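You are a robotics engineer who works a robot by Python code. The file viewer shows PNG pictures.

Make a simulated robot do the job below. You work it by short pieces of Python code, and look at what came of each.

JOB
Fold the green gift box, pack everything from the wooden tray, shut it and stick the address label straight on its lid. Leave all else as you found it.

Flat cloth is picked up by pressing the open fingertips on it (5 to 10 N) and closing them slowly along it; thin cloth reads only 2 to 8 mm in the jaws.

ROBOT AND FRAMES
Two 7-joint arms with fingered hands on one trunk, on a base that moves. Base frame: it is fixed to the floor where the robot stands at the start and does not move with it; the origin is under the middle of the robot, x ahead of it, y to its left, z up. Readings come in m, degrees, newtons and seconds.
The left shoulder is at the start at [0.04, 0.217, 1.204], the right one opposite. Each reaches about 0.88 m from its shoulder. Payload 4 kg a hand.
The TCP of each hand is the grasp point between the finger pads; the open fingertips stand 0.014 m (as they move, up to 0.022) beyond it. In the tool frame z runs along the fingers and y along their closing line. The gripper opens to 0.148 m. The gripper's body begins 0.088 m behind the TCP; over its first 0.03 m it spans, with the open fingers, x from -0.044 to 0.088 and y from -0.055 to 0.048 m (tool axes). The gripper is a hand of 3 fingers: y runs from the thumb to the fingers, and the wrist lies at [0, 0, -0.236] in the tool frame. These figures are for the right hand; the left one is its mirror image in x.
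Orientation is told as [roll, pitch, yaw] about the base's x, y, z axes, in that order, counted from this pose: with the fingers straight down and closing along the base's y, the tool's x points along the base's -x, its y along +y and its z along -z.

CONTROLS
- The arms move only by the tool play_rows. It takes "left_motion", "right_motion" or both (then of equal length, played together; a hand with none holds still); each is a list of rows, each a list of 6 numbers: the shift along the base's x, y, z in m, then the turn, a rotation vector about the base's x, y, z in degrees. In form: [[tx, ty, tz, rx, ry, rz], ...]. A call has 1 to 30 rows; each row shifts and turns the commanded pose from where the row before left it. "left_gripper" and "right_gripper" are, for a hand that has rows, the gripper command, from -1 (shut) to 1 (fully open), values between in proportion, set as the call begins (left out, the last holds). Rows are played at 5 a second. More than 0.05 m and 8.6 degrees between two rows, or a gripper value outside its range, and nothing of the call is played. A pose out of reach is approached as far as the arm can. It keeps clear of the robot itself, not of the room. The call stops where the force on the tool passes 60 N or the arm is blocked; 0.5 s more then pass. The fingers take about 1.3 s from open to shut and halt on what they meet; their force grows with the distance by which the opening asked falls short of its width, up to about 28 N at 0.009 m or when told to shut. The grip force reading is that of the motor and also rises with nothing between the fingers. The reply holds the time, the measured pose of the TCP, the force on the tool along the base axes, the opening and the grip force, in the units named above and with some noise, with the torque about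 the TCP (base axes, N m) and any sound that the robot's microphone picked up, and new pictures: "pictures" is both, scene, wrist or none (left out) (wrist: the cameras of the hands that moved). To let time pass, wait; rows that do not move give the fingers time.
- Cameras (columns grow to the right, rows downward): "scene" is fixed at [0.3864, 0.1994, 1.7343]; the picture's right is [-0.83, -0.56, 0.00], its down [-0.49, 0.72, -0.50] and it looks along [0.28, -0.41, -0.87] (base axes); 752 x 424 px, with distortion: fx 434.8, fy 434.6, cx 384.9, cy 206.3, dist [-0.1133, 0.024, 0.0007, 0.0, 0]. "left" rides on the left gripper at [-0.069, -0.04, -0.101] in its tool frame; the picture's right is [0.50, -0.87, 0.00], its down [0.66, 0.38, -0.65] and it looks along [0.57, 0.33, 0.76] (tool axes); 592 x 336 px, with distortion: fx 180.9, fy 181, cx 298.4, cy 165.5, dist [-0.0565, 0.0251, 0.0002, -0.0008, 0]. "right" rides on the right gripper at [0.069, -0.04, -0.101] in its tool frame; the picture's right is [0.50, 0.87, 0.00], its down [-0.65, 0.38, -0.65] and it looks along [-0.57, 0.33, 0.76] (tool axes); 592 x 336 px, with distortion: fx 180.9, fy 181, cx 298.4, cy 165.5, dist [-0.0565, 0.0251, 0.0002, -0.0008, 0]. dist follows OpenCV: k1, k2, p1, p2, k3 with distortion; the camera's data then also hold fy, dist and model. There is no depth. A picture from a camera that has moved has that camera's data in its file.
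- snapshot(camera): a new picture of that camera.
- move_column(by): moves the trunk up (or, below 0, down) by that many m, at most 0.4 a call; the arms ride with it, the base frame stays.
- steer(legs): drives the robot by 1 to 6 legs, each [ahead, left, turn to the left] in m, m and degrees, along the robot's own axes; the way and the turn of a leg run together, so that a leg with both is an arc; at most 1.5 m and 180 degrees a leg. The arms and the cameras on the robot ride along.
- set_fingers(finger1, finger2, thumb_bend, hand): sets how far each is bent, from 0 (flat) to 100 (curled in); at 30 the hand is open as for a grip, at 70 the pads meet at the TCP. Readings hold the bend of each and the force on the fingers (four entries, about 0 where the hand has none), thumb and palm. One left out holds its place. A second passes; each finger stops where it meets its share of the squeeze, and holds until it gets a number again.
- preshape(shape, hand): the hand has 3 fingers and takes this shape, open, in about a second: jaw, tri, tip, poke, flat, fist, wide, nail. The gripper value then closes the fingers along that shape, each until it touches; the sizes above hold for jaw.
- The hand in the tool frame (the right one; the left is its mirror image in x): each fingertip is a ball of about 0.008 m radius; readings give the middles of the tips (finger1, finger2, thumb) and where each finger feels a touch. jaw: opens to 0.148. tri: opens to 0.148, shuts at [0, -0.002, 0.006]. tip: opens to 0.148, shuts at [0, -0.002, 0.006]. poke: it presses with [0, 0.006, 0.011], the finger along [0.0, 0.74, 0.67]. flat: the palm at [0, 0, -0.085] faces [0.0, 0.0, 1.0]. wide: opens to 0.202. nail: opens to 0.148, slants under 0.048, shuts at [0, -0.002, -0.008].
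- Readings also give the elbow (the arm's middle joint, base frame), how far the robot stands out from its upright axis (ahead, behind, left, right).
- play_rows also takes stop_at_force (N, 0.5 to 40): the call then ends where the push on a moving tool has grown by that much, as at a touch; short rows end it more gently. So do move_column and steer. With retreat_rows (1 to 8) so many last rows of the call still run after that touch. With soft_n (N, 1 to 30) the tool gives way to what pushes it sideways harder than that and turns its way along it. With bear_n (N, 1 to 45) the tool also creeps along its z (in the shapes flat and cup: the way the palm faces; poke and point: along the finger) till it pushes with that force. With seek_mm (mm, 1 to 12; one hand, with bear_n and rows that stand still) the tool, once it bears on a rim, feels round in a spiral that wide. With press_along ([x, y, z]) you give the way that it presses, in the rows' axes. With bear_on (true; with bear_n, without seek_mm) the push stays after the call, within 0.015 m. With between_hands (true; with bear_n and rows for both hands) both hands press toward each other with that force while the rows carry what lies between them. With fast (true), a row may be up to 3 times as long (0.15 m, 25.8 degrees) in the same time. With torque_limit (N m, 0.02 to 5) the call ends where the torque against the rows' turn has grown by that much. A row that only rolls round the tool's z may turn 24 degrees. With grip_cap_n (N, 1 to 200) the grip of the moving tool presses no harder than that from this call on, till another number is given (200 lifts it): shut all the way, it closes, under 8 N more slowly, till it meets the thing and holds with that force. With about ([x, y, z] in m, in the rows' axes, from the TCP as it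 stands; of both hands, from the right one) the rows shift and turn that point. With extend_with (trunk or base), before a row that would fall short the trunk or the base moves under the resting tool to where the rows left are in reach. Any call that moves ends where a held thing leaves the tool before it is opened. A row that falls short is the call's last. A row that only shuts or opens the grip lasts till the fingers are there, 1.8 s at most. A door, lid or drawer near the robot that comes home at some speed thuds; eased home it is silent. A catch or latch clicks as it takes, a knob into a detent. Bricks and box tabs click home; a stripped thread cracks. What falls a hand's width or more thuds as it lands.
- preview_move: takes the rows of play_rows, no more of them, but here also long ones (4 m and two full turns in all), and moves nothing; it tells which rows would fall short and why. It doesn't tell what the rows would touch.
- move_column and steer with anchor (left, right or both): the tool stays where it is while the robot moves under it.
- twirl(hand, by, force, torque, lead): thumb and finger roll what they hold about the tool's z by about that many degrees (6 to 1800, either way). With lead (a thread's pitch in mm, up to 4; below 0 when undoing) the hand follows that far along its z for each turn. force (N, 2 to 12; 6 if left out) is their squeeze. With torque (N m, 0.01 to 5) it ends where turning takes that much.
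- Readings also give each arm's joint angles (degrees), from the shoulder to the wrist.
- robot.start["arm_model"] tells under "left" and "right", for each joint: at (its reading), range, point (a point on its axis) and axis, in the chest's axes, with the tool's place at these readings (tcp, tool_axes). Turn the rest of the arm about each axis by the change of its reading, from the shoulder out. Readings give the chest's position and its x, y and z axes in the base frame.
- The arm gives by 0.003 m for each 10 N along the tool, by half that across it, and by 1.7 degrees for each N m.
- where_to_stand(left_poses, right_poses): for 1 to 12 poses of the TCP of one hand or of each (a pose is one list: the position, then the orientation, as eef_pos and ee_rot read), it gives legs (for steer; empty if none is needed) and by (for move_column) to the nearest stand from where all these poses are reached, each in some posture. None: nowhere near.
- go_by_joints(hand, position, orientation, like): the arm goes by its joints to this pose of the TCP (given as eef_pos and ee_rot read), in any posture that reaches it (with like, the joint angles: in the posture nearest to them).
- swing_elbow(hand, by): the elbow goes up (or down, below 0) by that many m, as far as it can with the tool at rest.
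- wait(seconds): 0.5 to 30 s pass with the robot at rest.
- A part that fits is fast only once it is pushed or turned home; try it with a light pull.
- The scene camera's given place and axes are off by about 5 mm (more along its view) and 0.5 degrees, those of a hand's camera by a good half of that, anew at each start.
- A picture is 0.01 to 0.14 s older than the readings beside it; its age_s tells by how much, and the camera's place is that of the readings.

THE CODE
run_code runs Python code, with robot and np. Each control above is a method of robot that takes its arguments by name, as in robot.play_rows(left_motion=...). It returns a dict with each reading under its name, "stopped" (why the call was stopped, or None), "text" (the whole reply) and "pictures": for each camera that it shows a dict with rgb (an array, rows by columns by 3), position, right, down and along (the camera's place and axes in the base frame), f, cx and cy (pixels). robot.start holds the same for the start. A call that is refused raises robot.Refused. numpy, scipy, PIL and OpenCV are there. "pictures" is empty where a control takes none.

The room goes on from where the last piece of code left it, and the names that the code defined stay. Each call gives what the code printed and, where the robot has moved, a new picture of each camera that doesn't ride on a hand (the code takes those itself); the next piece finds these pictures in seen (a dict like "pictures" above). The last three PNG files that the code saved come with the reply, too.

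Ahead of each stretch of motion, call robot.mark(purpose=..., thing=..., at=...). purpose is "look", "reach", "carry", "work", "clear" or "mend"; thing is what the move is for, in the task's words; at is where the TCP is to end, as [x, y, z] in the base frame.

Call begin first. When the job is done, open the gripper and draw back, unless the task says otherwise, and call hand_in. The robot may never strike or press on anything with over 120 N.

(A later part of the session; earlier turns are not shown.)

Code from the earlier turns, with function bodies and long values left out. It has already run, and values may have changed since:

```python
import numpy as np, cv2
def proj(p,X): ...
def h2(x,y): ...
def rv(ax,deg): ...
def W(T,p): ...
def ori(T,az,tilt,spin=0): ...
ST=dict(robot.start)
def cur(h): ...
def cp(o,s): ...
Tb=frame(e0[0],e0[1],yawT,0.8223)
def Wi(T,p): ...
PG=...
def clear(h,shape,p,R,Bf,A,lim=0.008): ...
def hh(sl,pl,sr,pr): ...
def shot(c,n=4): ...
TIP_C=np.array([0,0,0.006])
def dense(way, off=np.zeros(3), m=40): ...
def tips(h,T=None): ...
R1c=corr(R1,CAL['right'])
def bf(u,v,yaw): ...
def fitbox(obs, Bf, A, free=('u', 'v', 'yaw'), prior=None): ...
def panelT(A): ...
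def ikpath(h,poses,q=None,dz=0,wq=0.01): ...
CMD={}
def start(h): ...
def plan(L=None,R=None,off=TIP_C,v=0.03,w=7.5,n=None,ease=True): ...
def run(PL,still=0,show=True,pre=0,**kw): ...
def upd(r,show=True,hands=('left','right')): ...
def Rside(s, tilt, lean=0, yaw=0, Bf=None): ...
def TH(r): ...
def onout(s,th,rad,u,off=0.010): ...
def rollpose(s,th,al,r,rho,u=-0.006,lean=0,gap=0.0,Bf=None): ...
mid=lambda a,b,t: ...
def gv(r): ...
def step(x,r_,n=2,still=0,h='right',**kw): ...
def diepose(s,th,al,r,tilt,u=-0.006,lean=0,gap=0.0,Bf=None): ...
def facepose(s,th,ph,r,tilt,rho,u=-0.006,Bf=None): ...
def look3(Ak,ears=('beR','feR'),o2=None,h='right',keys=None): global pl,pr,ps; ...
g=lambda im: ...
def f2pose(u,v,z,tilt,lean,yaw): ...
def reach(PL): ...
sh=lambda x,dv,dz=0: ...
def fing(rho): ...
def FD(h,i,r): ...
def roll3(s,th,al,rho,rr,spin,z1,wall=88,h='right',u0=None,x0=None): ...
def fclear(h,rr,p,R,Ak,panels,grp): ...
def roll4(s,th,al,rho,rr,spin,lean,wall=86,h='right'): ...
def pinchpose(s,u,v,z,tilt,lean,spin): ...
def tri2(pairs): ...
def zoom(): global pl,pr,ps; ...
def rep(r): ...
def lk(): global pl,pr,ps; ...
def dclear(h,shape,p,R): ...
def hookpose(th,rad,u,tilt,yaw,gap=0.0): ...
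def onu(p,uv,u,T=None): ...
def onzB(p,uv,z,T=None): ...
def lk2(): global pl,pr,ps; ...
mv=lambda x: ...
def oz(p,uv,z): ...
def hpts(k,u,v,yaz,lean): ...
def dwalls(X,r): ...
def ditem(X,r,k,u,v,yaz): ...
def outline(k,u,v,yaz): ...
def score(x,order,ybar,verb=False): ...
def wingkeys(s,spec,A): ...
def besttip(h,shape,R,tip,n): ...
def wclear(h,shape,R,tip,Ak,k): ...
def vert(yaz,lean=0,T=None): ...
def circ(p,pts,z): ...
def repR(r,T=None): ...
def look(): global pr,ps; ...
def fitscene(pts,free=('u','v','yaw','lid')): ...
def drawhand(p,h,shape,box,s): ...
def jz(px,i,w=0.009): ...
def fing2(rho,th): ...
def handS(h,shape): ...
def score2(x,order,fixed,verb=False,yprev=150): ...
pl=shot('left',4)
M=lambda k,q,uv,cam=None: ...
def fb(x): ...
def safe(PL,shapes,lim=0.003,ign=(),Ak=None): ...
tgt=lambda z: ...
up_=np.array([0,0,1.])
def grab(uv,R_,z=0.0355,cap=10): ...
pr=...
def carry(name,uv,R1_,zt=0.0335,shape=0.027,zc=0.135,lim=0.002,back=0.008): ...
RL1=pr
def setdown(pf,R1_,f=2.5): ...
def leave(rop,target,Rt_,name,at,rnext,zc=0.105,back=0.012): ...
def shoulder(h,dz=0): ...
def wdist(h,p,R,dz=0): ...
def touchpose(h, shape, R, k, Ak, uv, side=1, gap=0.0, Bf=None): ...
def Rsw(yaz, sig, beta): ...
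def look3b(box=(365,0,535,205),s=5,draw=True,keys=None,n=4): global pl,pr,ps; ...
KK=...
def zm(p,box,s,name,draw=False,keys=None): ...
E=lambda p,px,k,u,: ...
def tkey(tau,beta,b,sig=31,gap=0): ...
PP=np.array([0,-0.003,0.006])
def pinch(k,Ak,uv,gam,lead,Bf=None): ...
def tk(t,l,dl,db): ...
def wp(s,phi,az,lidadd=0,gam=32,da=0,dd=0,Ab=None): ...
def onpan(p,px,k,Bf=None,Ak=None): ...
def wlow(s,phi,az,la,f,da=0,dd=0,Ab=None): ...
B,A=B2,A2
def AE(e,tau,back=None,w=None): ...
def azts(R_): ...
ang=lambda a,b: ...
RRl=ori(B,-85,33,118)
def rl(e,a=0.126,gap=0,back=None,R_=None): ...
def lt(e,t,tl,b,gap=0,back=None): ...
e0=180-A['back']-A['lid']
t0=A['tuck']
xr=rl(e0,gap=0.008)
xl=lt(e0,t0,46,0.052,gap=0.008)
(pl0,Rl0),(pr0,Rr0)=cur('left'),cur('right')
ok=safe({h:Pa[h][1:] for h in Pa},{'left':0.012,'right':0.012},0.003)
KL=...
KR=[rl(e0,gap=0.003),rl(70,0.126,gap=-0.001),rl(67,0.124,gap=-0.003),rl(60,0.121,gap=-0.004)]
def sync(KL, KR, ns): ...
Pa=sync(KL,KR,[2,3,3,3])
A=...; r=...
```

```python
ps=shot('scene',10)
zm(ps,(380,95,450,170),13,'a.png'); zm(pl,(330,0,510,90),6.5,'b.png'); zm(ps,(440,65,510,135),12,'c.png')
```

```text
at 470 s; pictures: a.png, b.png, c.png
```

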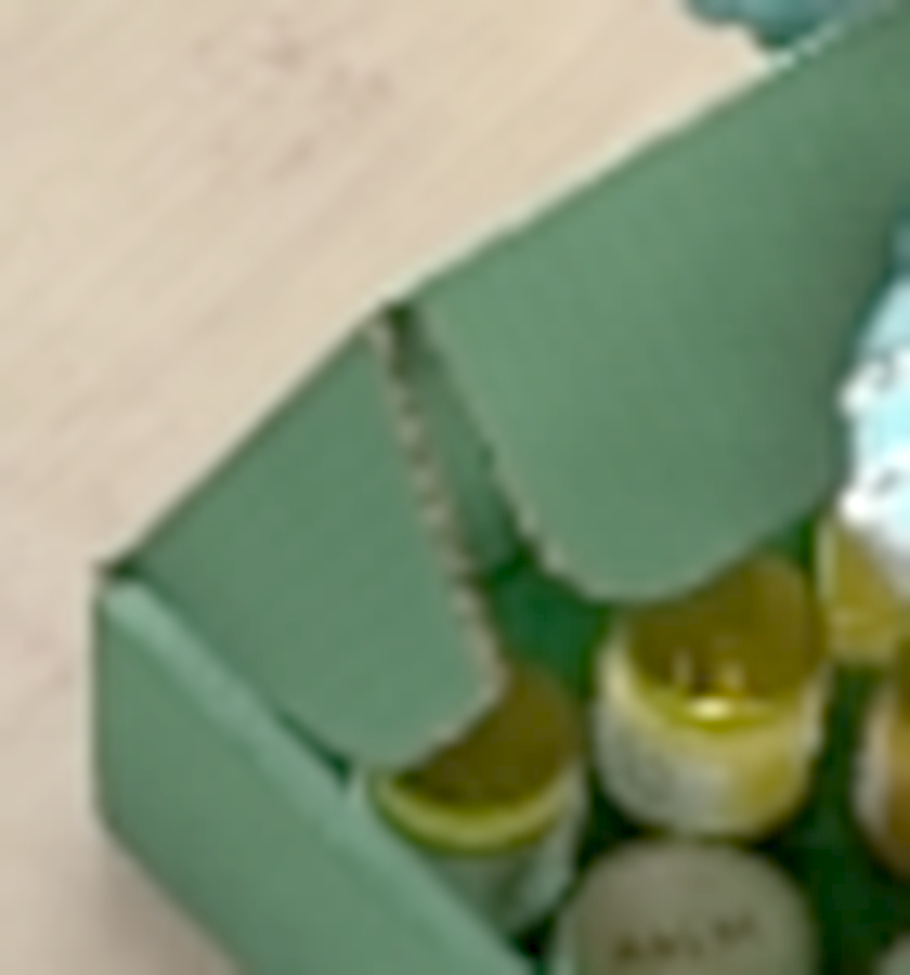

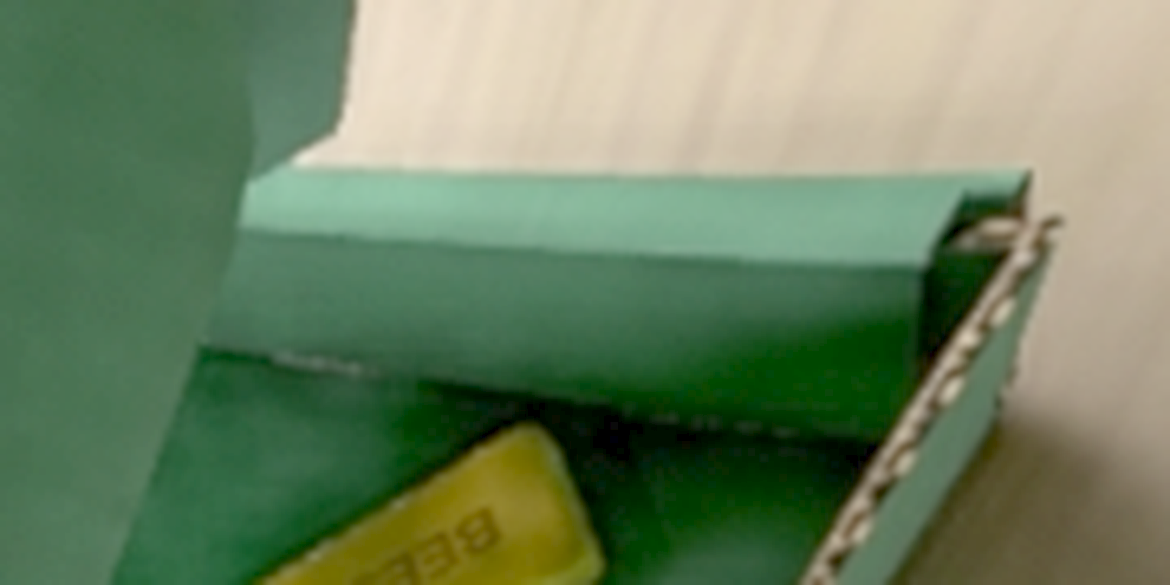

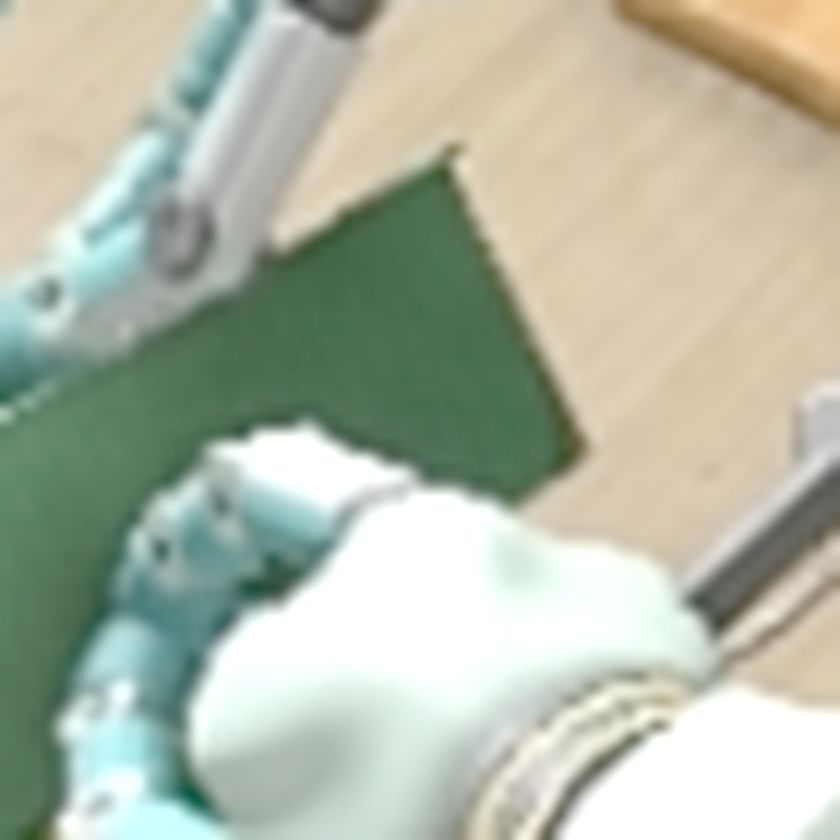

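```python
ca=cp((380,95),13); cb=cp((330,0),6.5); cc=cp((440,65),12); c6b=cp((375,30),6)
obs=[(ps,ca(497,692),'wL',(0.26,0.167)),(ps,ca(385,772),'wL',(0.212,0.167)),(ps,ca(388,305),'lid',(0.291,0.1018)),(ps,ca(100,570),'back',(0.147,0.1087)),(ps,ca(100,815),'base',(0.075,0.1116)),(ps,cc(457,150),'lid',(0.291,-0.1018)),(ps,cc(586,448),'wR',(0.26,-0.167)),(ps,c6b(312,998),'base',(-0.075,0.1116))]
obs+=[(pl,cb(338,130),'wR',(0.212,-0.167)),(pl,cb(355,5),'wR',(0.212,-0.167),(0.26,-0.167)),(pl,cb(1030,172),'oR',(-0.075,-0.1858)),(pl,cb(1052,220),'front',(-0.147,-0.1087)),(pl,cb(1005,395),'base',(-0.075,-0.1087)),(pl,h2(718,484),'oL',(-0.075,0.1858))]+[E(pl,h2(*q),'front',-0.147) for q in [(900,207),(815,340)]]
obs+=[(pr,h2(505,560),'lid',(0.291,-0.1018))]+[E(pr,h2(*q),'lid',0.291) for q in [(570,30),(545,220)]]+[E(pr,h2(*q),'lid',0.147) for q in [(685,170),(650,410)]]+[E(pl,h2(*q),'tuck',0.357) for q in [(722,110),(668,250)]]
B2,A2=fitbox(obs,B,A,free=('u','v','yaw','back','lid','tuck','front','wL','wR'))
T=panelT(A2); print('e',180-A2['back']-A2['lid'])
for k in ('wL','wR'): print(k,[W(T[k],[*q,-0.001]).round(4).tolist() for q in PG[k]])
```

```text
{'u': (0.1618, 0.0006), 'v': (0.088, 0.0005), 'yaw': (-11.3, 0.2), 'back': (80.1, 0.7), 'lid': (39.4, 0.9), 'tuck': (94.8, 39.9), 'front': (84.6, 0.6), 'wL': (81.5, 1.1), 'wR': (83.2, 0.9)} res [ 0.8  1.9  0.6 -1.   1.6  0.5 -1.8 -2.4  1.6 -1.6  0.5  0.2  1.1  2.9
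  0.6  0.2 -1.2 -2.3  0.5 -0.5 -0.1  1.9 -1.1 -0.6  1.7 -1.2 -0.8 -1.1
  0.5  1.8 -0.3  1.1  0.7 -0.4  2.2 -2.3 -1.8]
e 60.460831610475445
wL [[0.0851, 0.1018, 0.0735], [0.0665, 0.1045, 0.0687], [0.0406, 0.1077, 0.0713], [0.017, 0.1101, 0.0809], [-0.0016, 0.1114, 0.0957], [-0.0253, 0.1114, 0.1374], [0.019, 0.1018, 0.1901]]
wR [[0.0851, -0.1018, 0.0735], [0.0664, -0.104, 0.0687], [0.0404, -0.1065, 0.0712], [0.0168, -0.1085, 0.0808], [-0.0019, -0.1095, 0.0955], [-0.0255, -0.1095, 0.1373], [0.019, -0.1018, 0.1901]]
at 470 s; pictures: none, as the robot has not moved
```

```python
B=B2; A=dict(A2,tuck=97,back=81); A['lid']=180-61-81
for h,k in (('left','tuck'),('right','lid')):
    T_=B@panelT(A)[k]; p_,R_=cur(h); print(h,(Wi(T_,np.array(ST[h+'_fingertips'])@R_.T+p_)-[0.291 if k=='tuck' else 0.147,0,-0.001]).round(4).tolist(),Wi(B,p_).round(4),Wi(B,CMD[h][0]).round(4))
KL=[lt(54,100,57,0.048,gap=-0.004,back=82),lt(45,101,59,0.047,gap=-0.004,back=83)]
KR=[rl(54,0.120,gap=-0.005,back=82),rl(45,0.119,gap=-0.004,back=83)]
print([Wi(B,x[0]).round(4) for x in KL+KR])
Pa=sync(KL,KR,[3,3])
if reach(Pa):
    r=run(Pa,show=False); rep(r); CMD.update({h:Pa[h][-1] for h in Pa})
    A=AE(45,101,83); look3b(keys=KK,n=2,box=(375,50,525,205),s=6)
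```

```text
left [[0.0457, 0.0074, -0.0119], [0.0528, 0.0155, -0.0078], [0.0556, 0.0055, -0.0094]] [-0.0365  0.0099  0.1775] [-0.0336  0.0108  0.1755]
right [[0.1214, -0.002, -0.0193], [0.119, -0.0099, -0.0129], [0.1256, -0.0032, -0.0113]] [ 0.0376 -0.0078  0.19  ] [ 0.0344 -0.006   0.1866]
[array([-0.044 ,  0.0097,  0.1618]), array([-0.0561,  0.0098,  0.1415]), array([ 0.0211, -0.0092,  0.1786]), array([ 0.0053, -0.0092,  0.1668])]
t 471.7 None []
  left F [-5.   0.3  2.3] ff [0.0, 0.0, 0.0, 0.0, 0.0, 0.0] [71.0, 71.0, 70.0] [[-0.0517, 0.0091, 0.1441], [-0.054, 0.014, 0.1372], [-0.0576, 0.0062, 0.1369]]
  right F [ 3.3 -0.   1.1] ff [0.0, 0.1, 0.0, 0.0, 0.0, 0.0] [71.0, 71.0, 70.0] [[0.0106, -0.0048, 0.1645], [0.0062, -0.0128, 0.1593], [0.0016, -0.0062, 0.1644]]
at 472 s; pictures: scene, s.png, l.png, r.png
```

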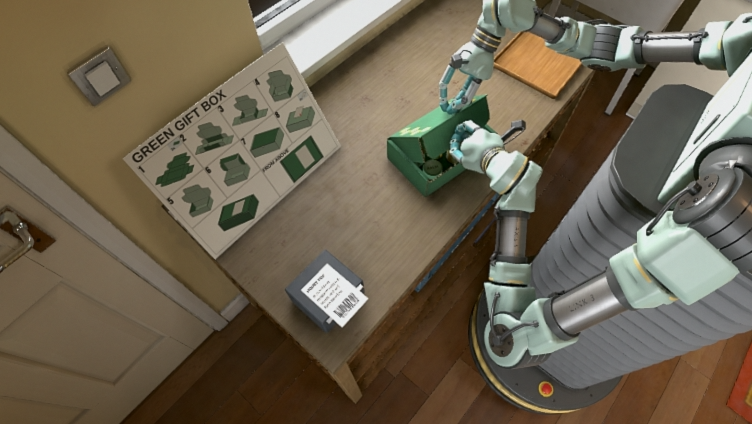

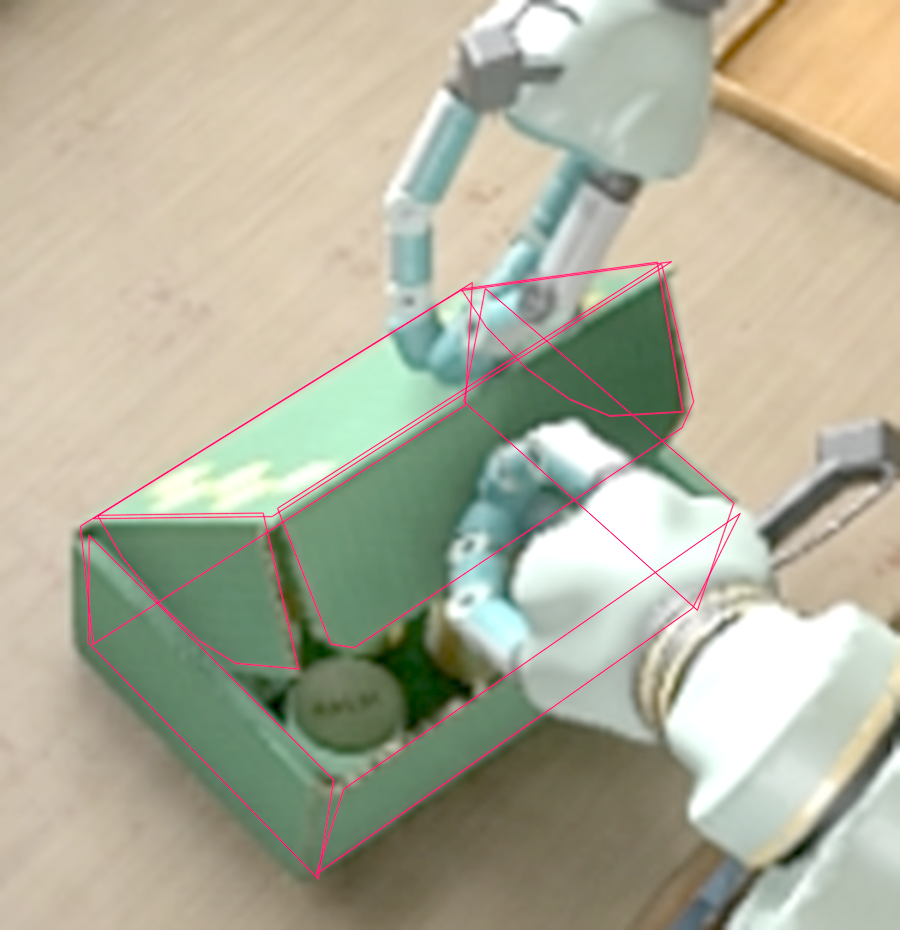

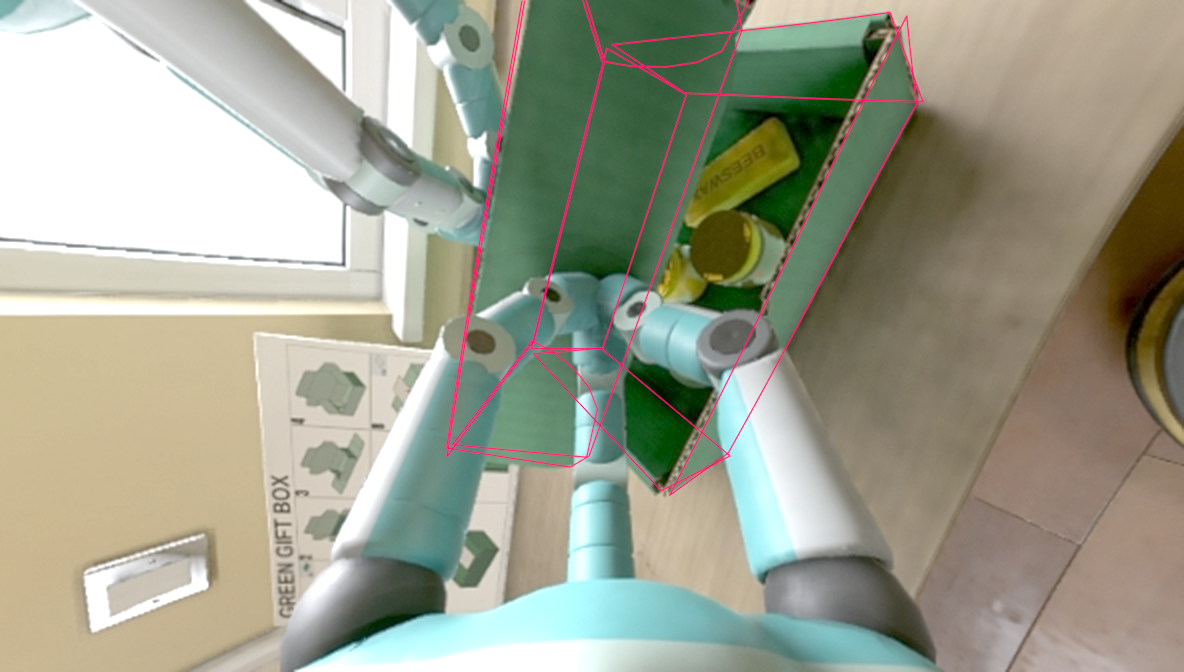

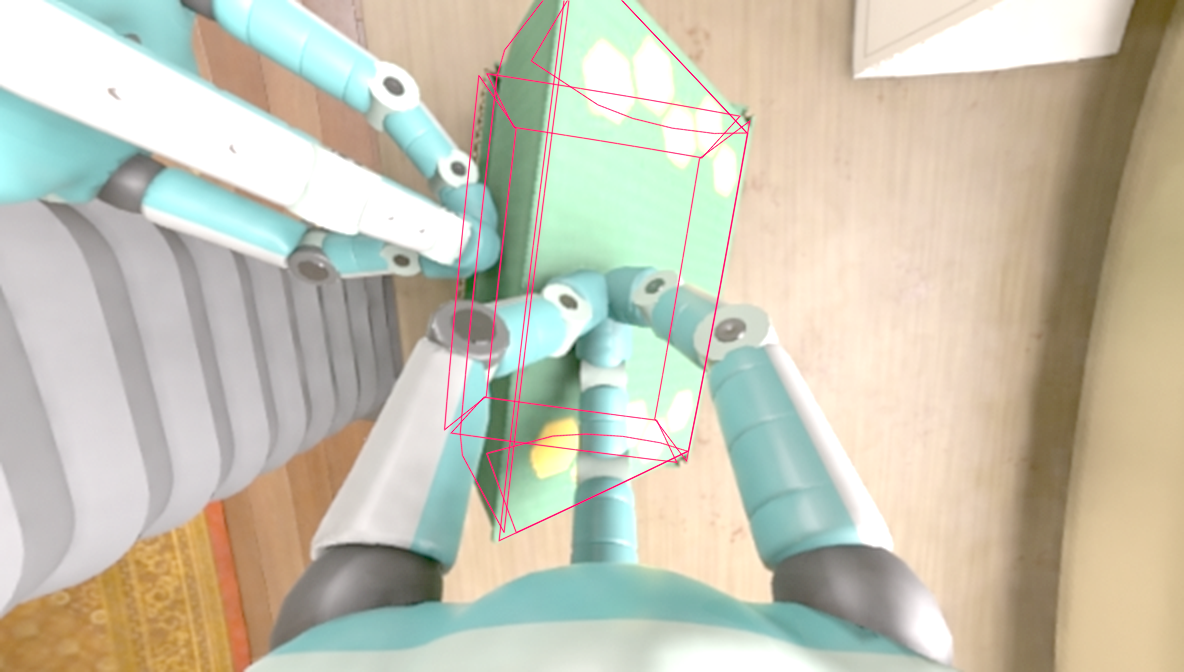

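```python
B=bf(0.1633,0.0885,-11.2); A['front']=86
KL=[lt(35,101,61,0.047,gap=-0.003,back=83),lt(27,100,62,0.045,gap=-0.003,back=83),lt(19,97,63,0.030,gap=-0.003,back=83)]
KR=[rl(35,0.119,gap=-0.003,back=83),rl(27,0.119,gap=-0.003,back=83),rl(19,0.119,gap=-0.003,back=83)]
print([Wi(B,x[0]).round(4) for x in KL+KR],[c for c in clear('left',0.008,*KL[-1],B,AE(19,97,83),0.01)],hh(0.008,KL[-1],0.008,KR[-1]))
Pa=sync(KL,KR,[3,3,3])
if reach(Pa):
    r=run(Pa,show=False); rep(r); CMD.update({h:Pa[h][-1] for h in Pa})
    A=AE(19,97,83); look3b(keys=KK,n=3,box=(375,50,525,205),s=6)
```

```text
[array([-0.0664,  0.0098,  0.1173]), array([-0.0709,  0.0098,  0.0989]), array([-0.0721,  0.0098,  0.0933]), array([-0.0091, -0.0092,  0.1521]), array([-0.0185, -0.0092,  0.1389]), array([-0.0261, -0.0092,  0.1245])] [(-3, 'tuck', 'f1tip'), (-3, 'tuck', 'f2tip'), (1, 'tuck', 'f13'), (2, 'tuck', 'f23'), (2, 'tuck', 'thtip'), (7, 'front', 'f23'), (7, 'front', 'th3'), (7, 'lid', 'f13'), (8, 'front', 'thtip'), (8, 'tuck', 'th3'), (9, 'front', 'f22')] (21, 'f13', 'thtip')
t 474.0 None []
  left F [-4.8  0.  -0.7] ff [0.0, 0.0, 0.1, 0.0, 0.0, 0.0] [71.0, 71.0, 70.0] [[-0.069, 0.008, 0.092], [-0.0707, 0.0136, 0.0866], [-0.0743, 0.0057, 0.0862]]
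  right F [ 2.3 -1.6  4.4] ff [0.0, 0.0, 0.0, 0.1, 0.0, 0.0] [70.0, 71.0, 70.0] [[-0.0198, -0.0033, 0.1232], [-0.0238, -0.012, 0.1194], [-0.0301, -0.0056, 0.1242]]
at 474 s; pictures: scene, s.png, l.png, r.png
```

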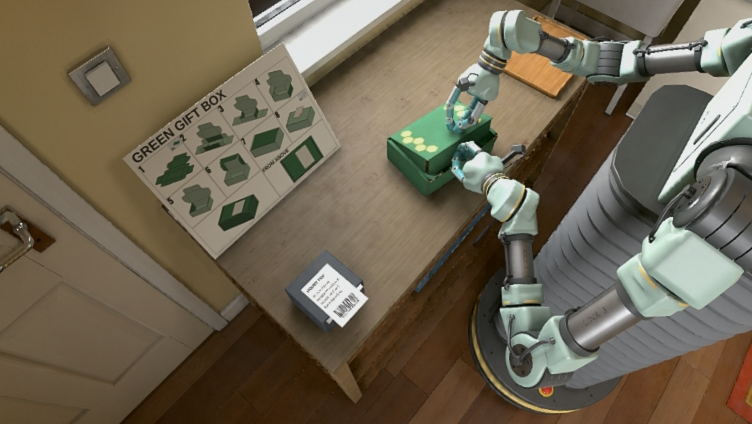

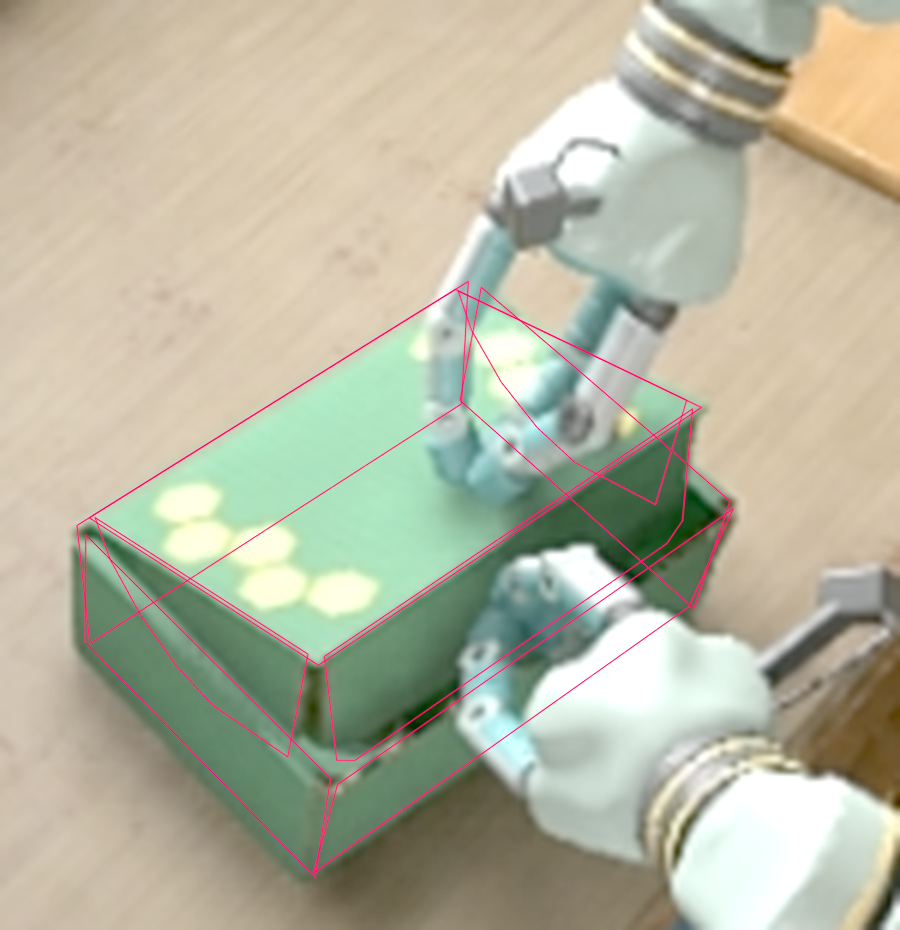

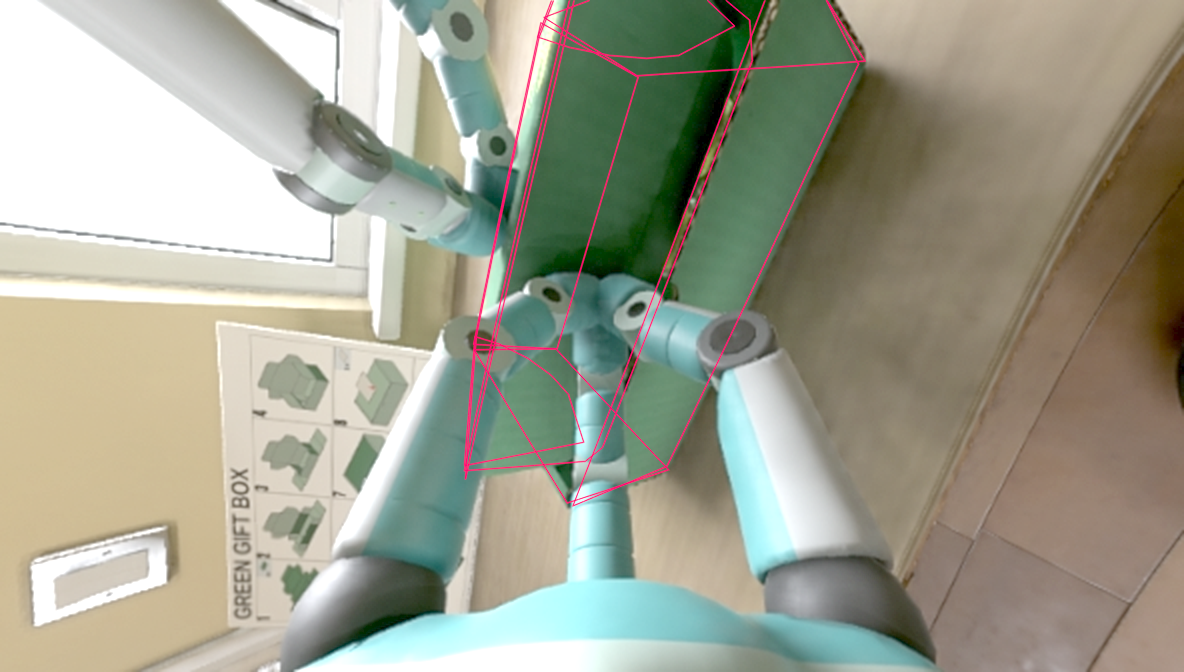

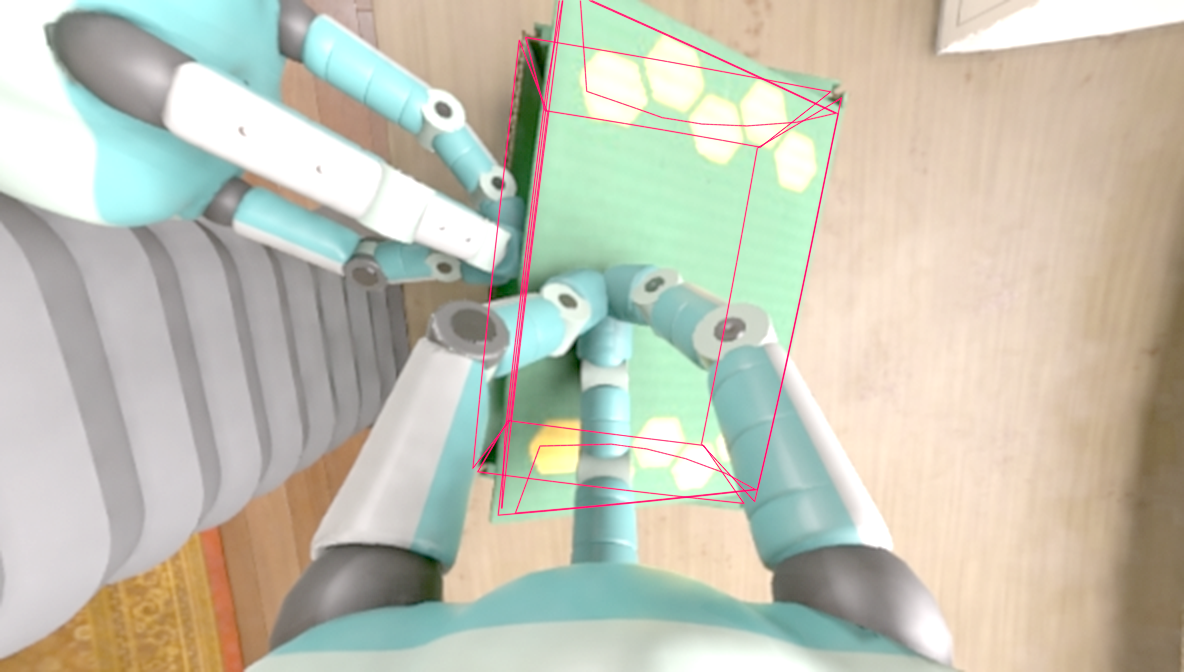

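```python
pl0,Rl0=CMD['left']
KL=[(pl0-B[:3,0]*0.016+up_*0.004,Rl0),(pl0-B[:3,0]*0.03+up_*0.008+B[:3,1]*0.006,Rl0),(pl0-B[:3,0]*0.036+up_*0.010+B[:3,1]*0.012,Rl0)]
KR=[rl(16,0.119,gap=-0.003,back=83),rl(9,0.119,gap=-0.003,back=83),rl(1.5,0.120,gap=-0.003,back=83)]
Pa=sync(KL,KR,[2,2,3])
if reach(Pa):
    r=run(Pa,show=False); rep(r)
    if not r['stopped']:
        r=upd(robot.play_rows(right_motion=[[0]*6]*5,bear_n=10,press_along=[0,0,-1]),show=False); rep(r)
    A=AE(0,83,83); look3b(keys=KK,n=3,box=(375,50,525,205),s=6)
```

```text
t 476.7 None []
  left F [-0.1  0.3 -0.3] ff [0.0, 0.0, 0.1, 0.0, 0.0, 0.1] [71.0, 71.0, 70.0] [[-0.1007, 0.0197, 0.1047], [-0.1031, 0.0248, 0.0977], [-0.1067, 0.017, 0.0974]]
  right F [ 0.8 -0.9  1.3] ff [0.1, 0.2, 0.1, 0.1, 0.1, 0.1] [70.0, 71.0, 70.0] [[-0.0318, -0.0031, 0.0864], [-0.0357, -0.0118, 0.0826], [-0.042, -0.0054, 0.0874]]
t 478.0 None []
  left F [0.7 0.2 0.2] ff [0.0, 0.1, 0.1, 0.0, 0.0, 0.0] [71.0, 71.0, 70.0] [[-0.1007, 0.0194, 0.1049], [-0.1031, 0.0246, 0.0979], [-0.1067, 0.0168, 0.0976]]
  right F [-1.4  0.3  4.5] ff [0.1, 0.0, 0.1, 0.1, 0.0, 0.1] [70.0, 71.0, 70.0] [[-0.0299, -0.0029, 0.0791], [-0.0339, -0.0116, 0.0753], [-0.0402, -0.0052, 0.0801]]
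at 478 s; pictures: scene, s.png, l.png, r.png
```

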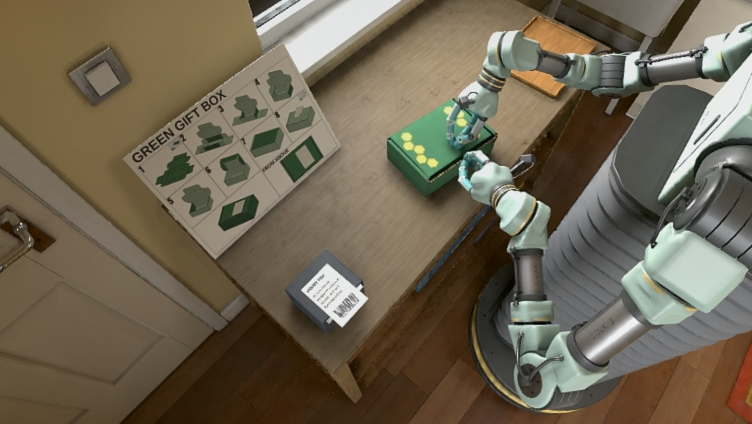

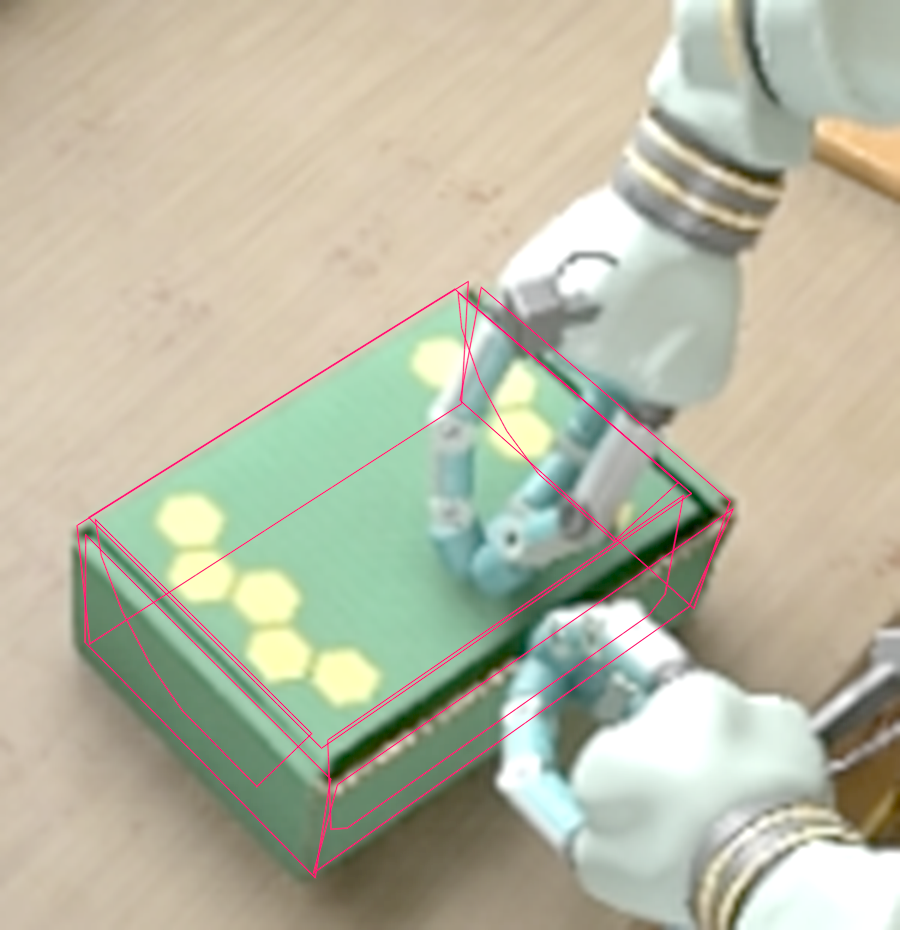

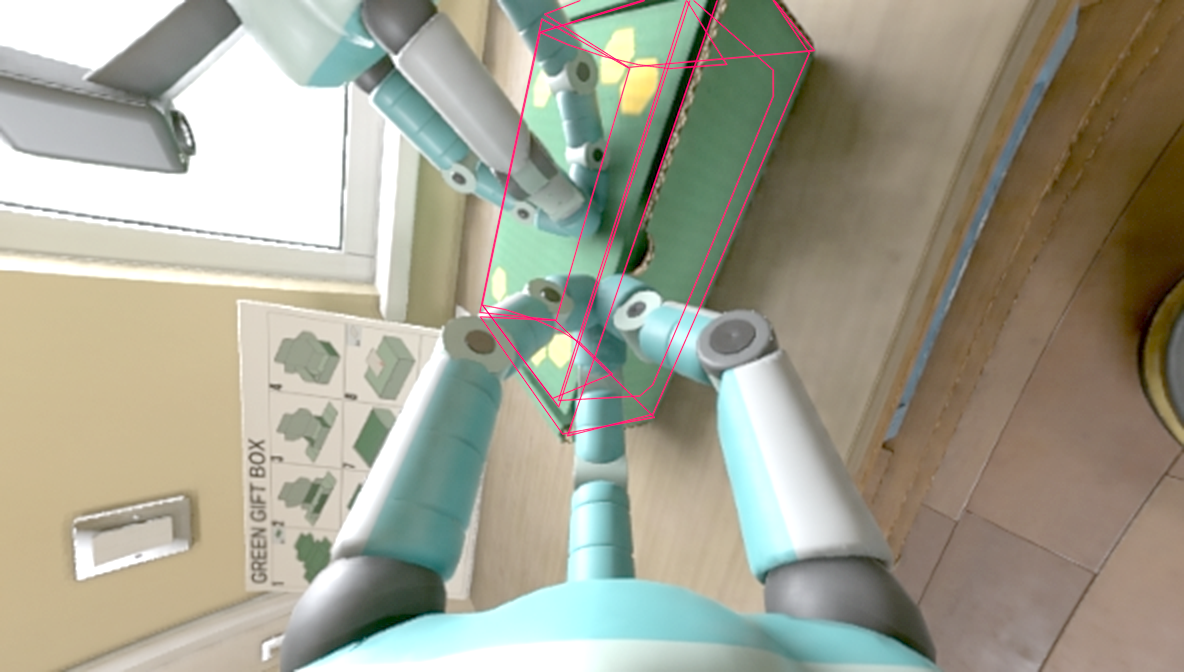

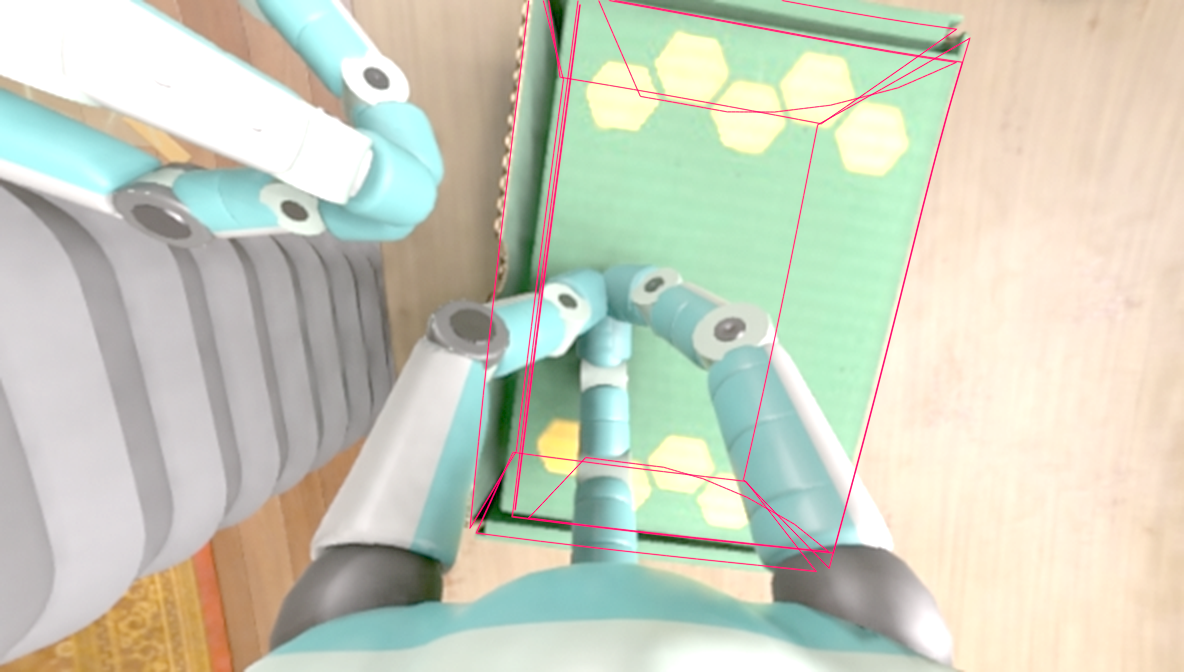

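```python
ps=shot('scene',12); zm(ps,(275,240,380,340),10,'a.png')
for nm,p,fn in (('RL1',RL1,'b.png'),('R1c',R1c,'c.png')):
    c=proj(p,W(Tb,[0.1,0.55,0.08]))[0] if proj(p,W(Tb,[0.1,0.55,0.08])).ndim>1 else proj(p,W(Tb,[0.1,0.55,0.08]))
    x0=int(np.clip(c[0]-60,0,592-120)); y0=int(np.clip(c[1]-45,0,336-90)); print(nm,c,(x0,y0),Wi(Tb,np.array(p['position']))); zm(p,(x0,y0,x0+120,y0+90),9,fn)
```

```text
RL1 [532.26599325 250.00210115] (472, 205) [0.08145681 0.09726256 0.16885244]
R1c [523.92634277 272.02508624] (463, 227) [-0.08305811 -0.4129292   0.29526476]
at 478 s; pictures: a.png, b.png, c.png
```

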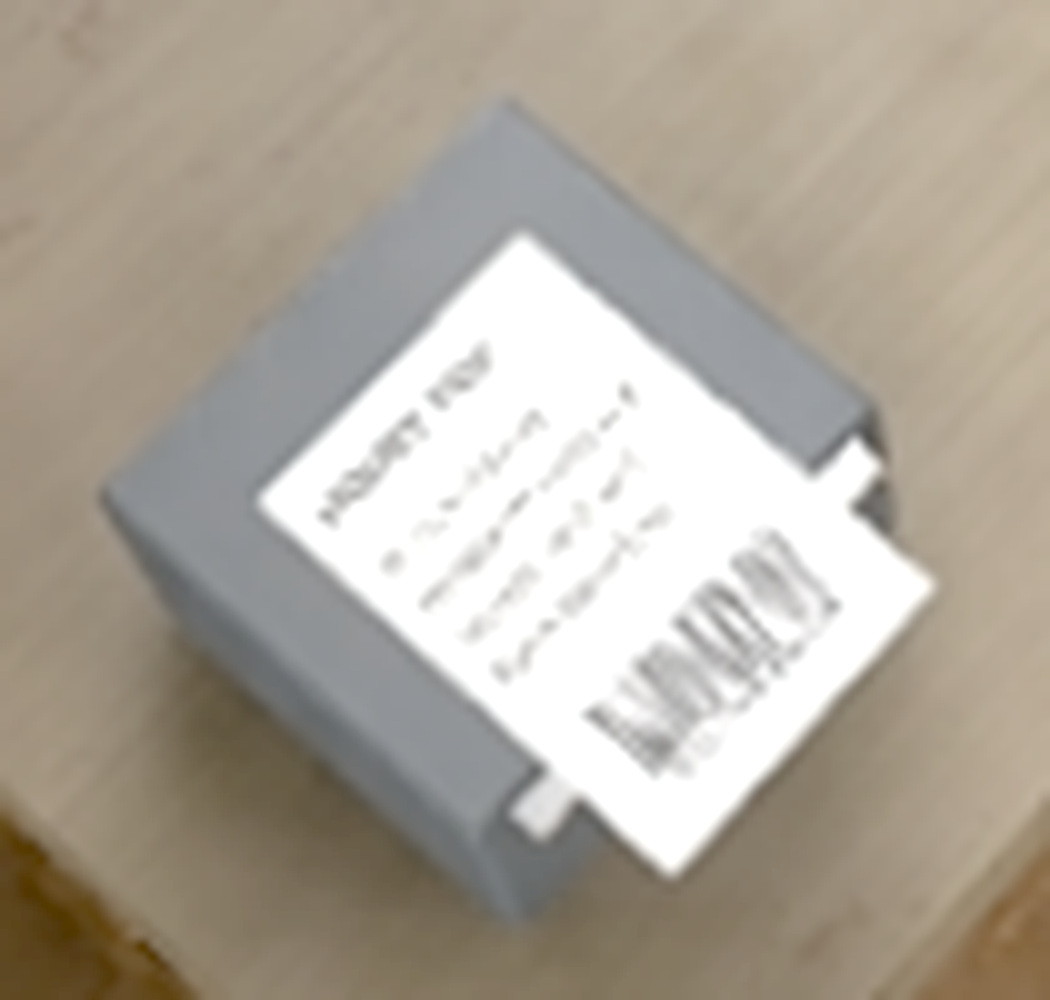

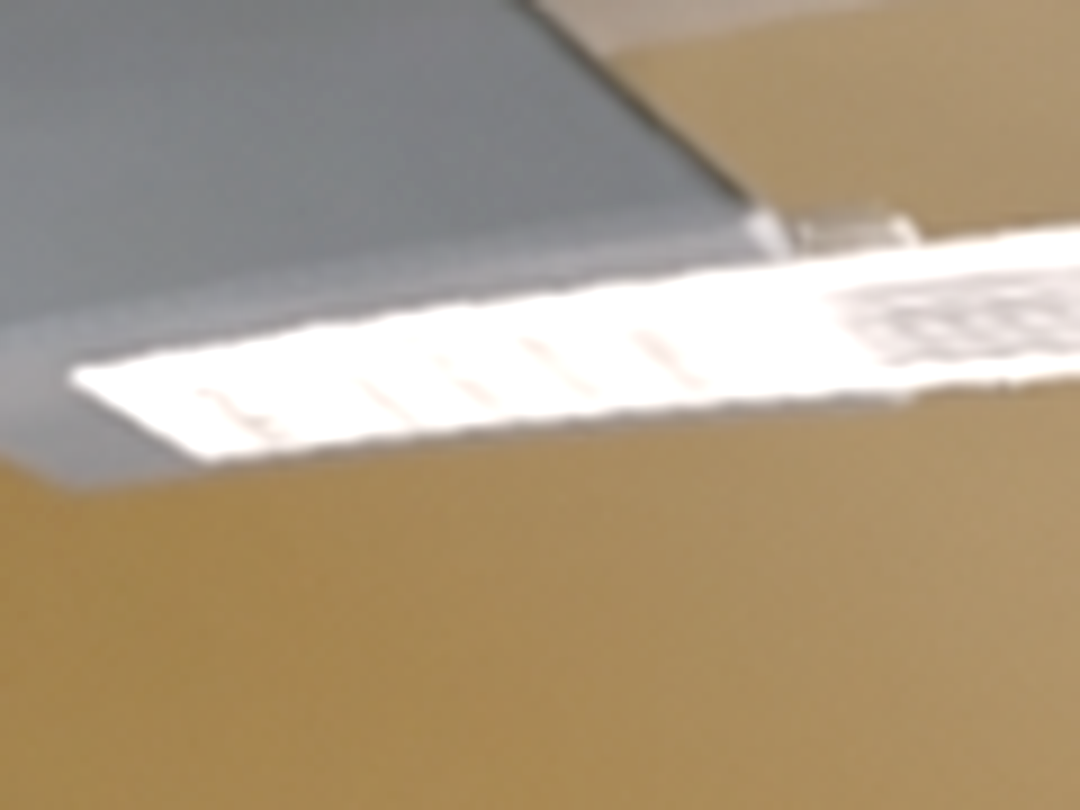

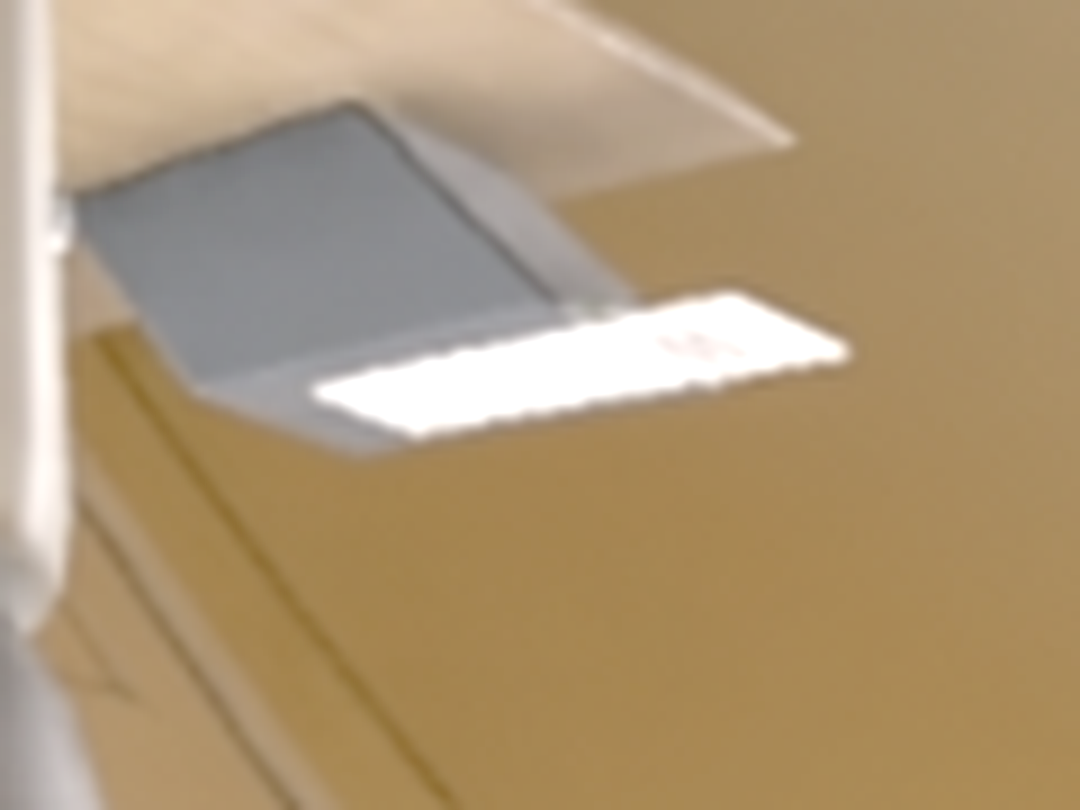

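```python
ca=cp((275,240),10); cb=cp((472,205),9); cc=cp((463,227),9)
LC={}
for nm,prs in {'farR':[(ps,ca(522,232)),(RL1,cb(72,377)),(R1c,cc(312,392))],'farL':[(ps,ca(257,499)),(RL1,cb(208,460)),(R1c,cc(415,437))],'nearR':[(ps,ca(937,584)),(R1c,cc(733,292))],'nearL':[(ps,ca(673,879)),(R1c,cc(852,351))],'barR':[(ps,ca(872,450)),(RL1,cb(855,225))],'dispTopNearR':[(ps,ca(872,402)),(RL1,cb(755,215)),(R1c,cc(560,308))],'dispFarR':[(ps,ca(505,95)),(R1c,cc(195,388))]}.items():
    X,e=tri2(prs); LC[nm]=Wi(Tb,X); print(nm,LC[nm].round(4),e)
for z in (0.08,0.085,0.09):
    Q=np.array([oz(ps,ca(*q),z) for q in [(522,232),(257,499),(673,879),(937,584)]]); print(z,Q.round(4).tolist(),np.linalg.norm(Q-np.roll(Q,1,0),axis=1).round(4))
print(tips('left',Tb),cur('left')[0])
```

```text
farR [0.147  0.5107 0.0724] [1.0, 1.3, 1.7]
farL [0.1477 0.5872 0.0731] [0.6, 1.1, 1.2]
nearR [0.0326 0.5103 0.0691] [1.2, 1.2]
nearL [0.0324 0.5881 0.0697] [0.9, 0.9]
barR [0.0608 0.4985 0.0728] [0.6, 0.6]
dispTopNearR [0.067  0.4906 0.0706] [1.7, 1.3, 2.0]
dispFarR [0.1733 0.4896 0.067 ] [1.2, 1.2]
0.08 [[0.1453, 0.5121, 0.08], [0.1458, 0.588, 0.08], [0.0309, 0.5892, 0.08], [0.0312, 0.5125, 0.08]] [0.1141 0.0759 0.115  0.0767]
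0.085 [[0.1434, 0.5131, 0.085], [0.144, 0.5886, 0.085], [0.0297, 0.5898, 0.085], [0.03, 0.5135, 0.085]] [0.1134 0.0754 0.1143 0.0763]
0.09 [[0.1416, 0.5142, 0.09], [0.1421, 0.5891, 0.09], [0.0285, 0.5903, 0.09], [0.0288, 0.5145, 0.09]] [0.1127 0.075  0.1136 0.0758]
[[0.0683 0.1271 0.1049]
 [0.0669 0.1327 0.0979]
 [0.0619 0.1257 0.0976]] [ 0.5492 -0.3758  0.9264]
at 478 s; pictures: none, as the robot has not moved
```

```python
def lpose(T,p,az,el,spin,slope=0):
    # hand pinching a sheet that lies in T's xy plane (near end raised by slope); az: where the wrist lies, el: wrist above the sheet's plane
    R_=rv(T[:3,1],slope)@ori(T,az,90-el,spin); return W(T,p)-R_@PP,R_
q0=np.array(ST['left_joint angles']); print(q0)
for az in (160,180,195):
  for spin in (0,180):
    xa=lpose(Tb,[0.044,0.549,0.072],az,8,spin); xb=lpose(B,[-0.04,0,0.104],az,8,spin,16)
    R0=cur('left')[1]; p0=cur('left')[0]
    if spin==0: mids=[(p0*(1-t)+xa[0]*t,mid(R0,xa[1],t)) for t in np.linspace(0.1,1,10)]
    else:
        Rm=ori(Tb,(149+az)/2,72,-120); mids=[(p0*(1-t/2)+xa[0]*t/2,mid(R0,Rm,t)) for t in np.linspace(0.2,1,5)]+[(p0*(0.5-t/2)+xa[0]*(0.5+t/2),mid(Rm,xa[1],t)) for t in np.linspace(0.2,1,5)]
    back=[(xa[0]*(1-t)+xb[0]*t,mid(xa[1],xb[1],t)) for t in np.linspace(0.2,1,5)]
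    o=ikpath('left',mids+back); print(az,spin,o[9],o[-1],max(x[1] for x in o),max(x[2] for x in o),clear('left',0.01,*xb,B,A,0.012)[:3])
```

```text
[  0.6  34.  -37.3 128.4  18.8 -52.8  96.7]
160 0 ([-23, 53, 1, 75, -16, 47, 38], 0.0, 0, [-0.18, 0.63, 0.11]) ([12, 30, -43, 118, 17, -47, 46], 0.0, 0, [-0.06, 0.22, 0.2]) 0.0 0 [(10, 'front', 'th2')]
160 180 ([18, 74, -83, 73, 45, 70, 171], 0.0, 0, [-0.18, 0.63, 0.1]) ([30, 40, -72, 117, 152, 48, 58], 0.0, 0, [-0.06, 0.22, 0.2]) 0.0 0 [(12, 'front', 'f12')]
180 0 ([-26, 62, -19, 93, -90, -41, 171], 0.001, 0, [-0.19, 0.55, 0.11]) ([5, 15, -41, 119, -4, -68, 57], 0.0, 0, [-0.09, 0.14, 0.2]) 0.001 0 []
180 180 ([-29, 50, -1, 91, 45, 25, 171], 0.0, 0, [-0.2, 0.55, 0.1]) ([-10, -21, -5, 119, 14, -53, 171], 0.0, 0, [-0.09, 0.14, 0.2]) 0.0 0 []
195 0 ([-22, 60, -25, 101, -57, -55, 147], 0.0, 0, [-0.19, 0.49, 0.11]) ([7, 7, -47, 114, -17, -85, 73], 0.0, 0, [-0.1, 0.08, 0.2]) 0.0 0 [(11, 'front', 'th2')]
195 180 ([-24, 22, 20, 99, 38, -1, 171], 0.0, 0, [-0.19, 0.49, 0.1]) ([-13, -22, -5, 115, 0, -38, 171], 0.024, 8, [-0.11, 0.13, 0.17]) 0.024 8 []
at 478 s; pictures: none, as the robot has not moved
```

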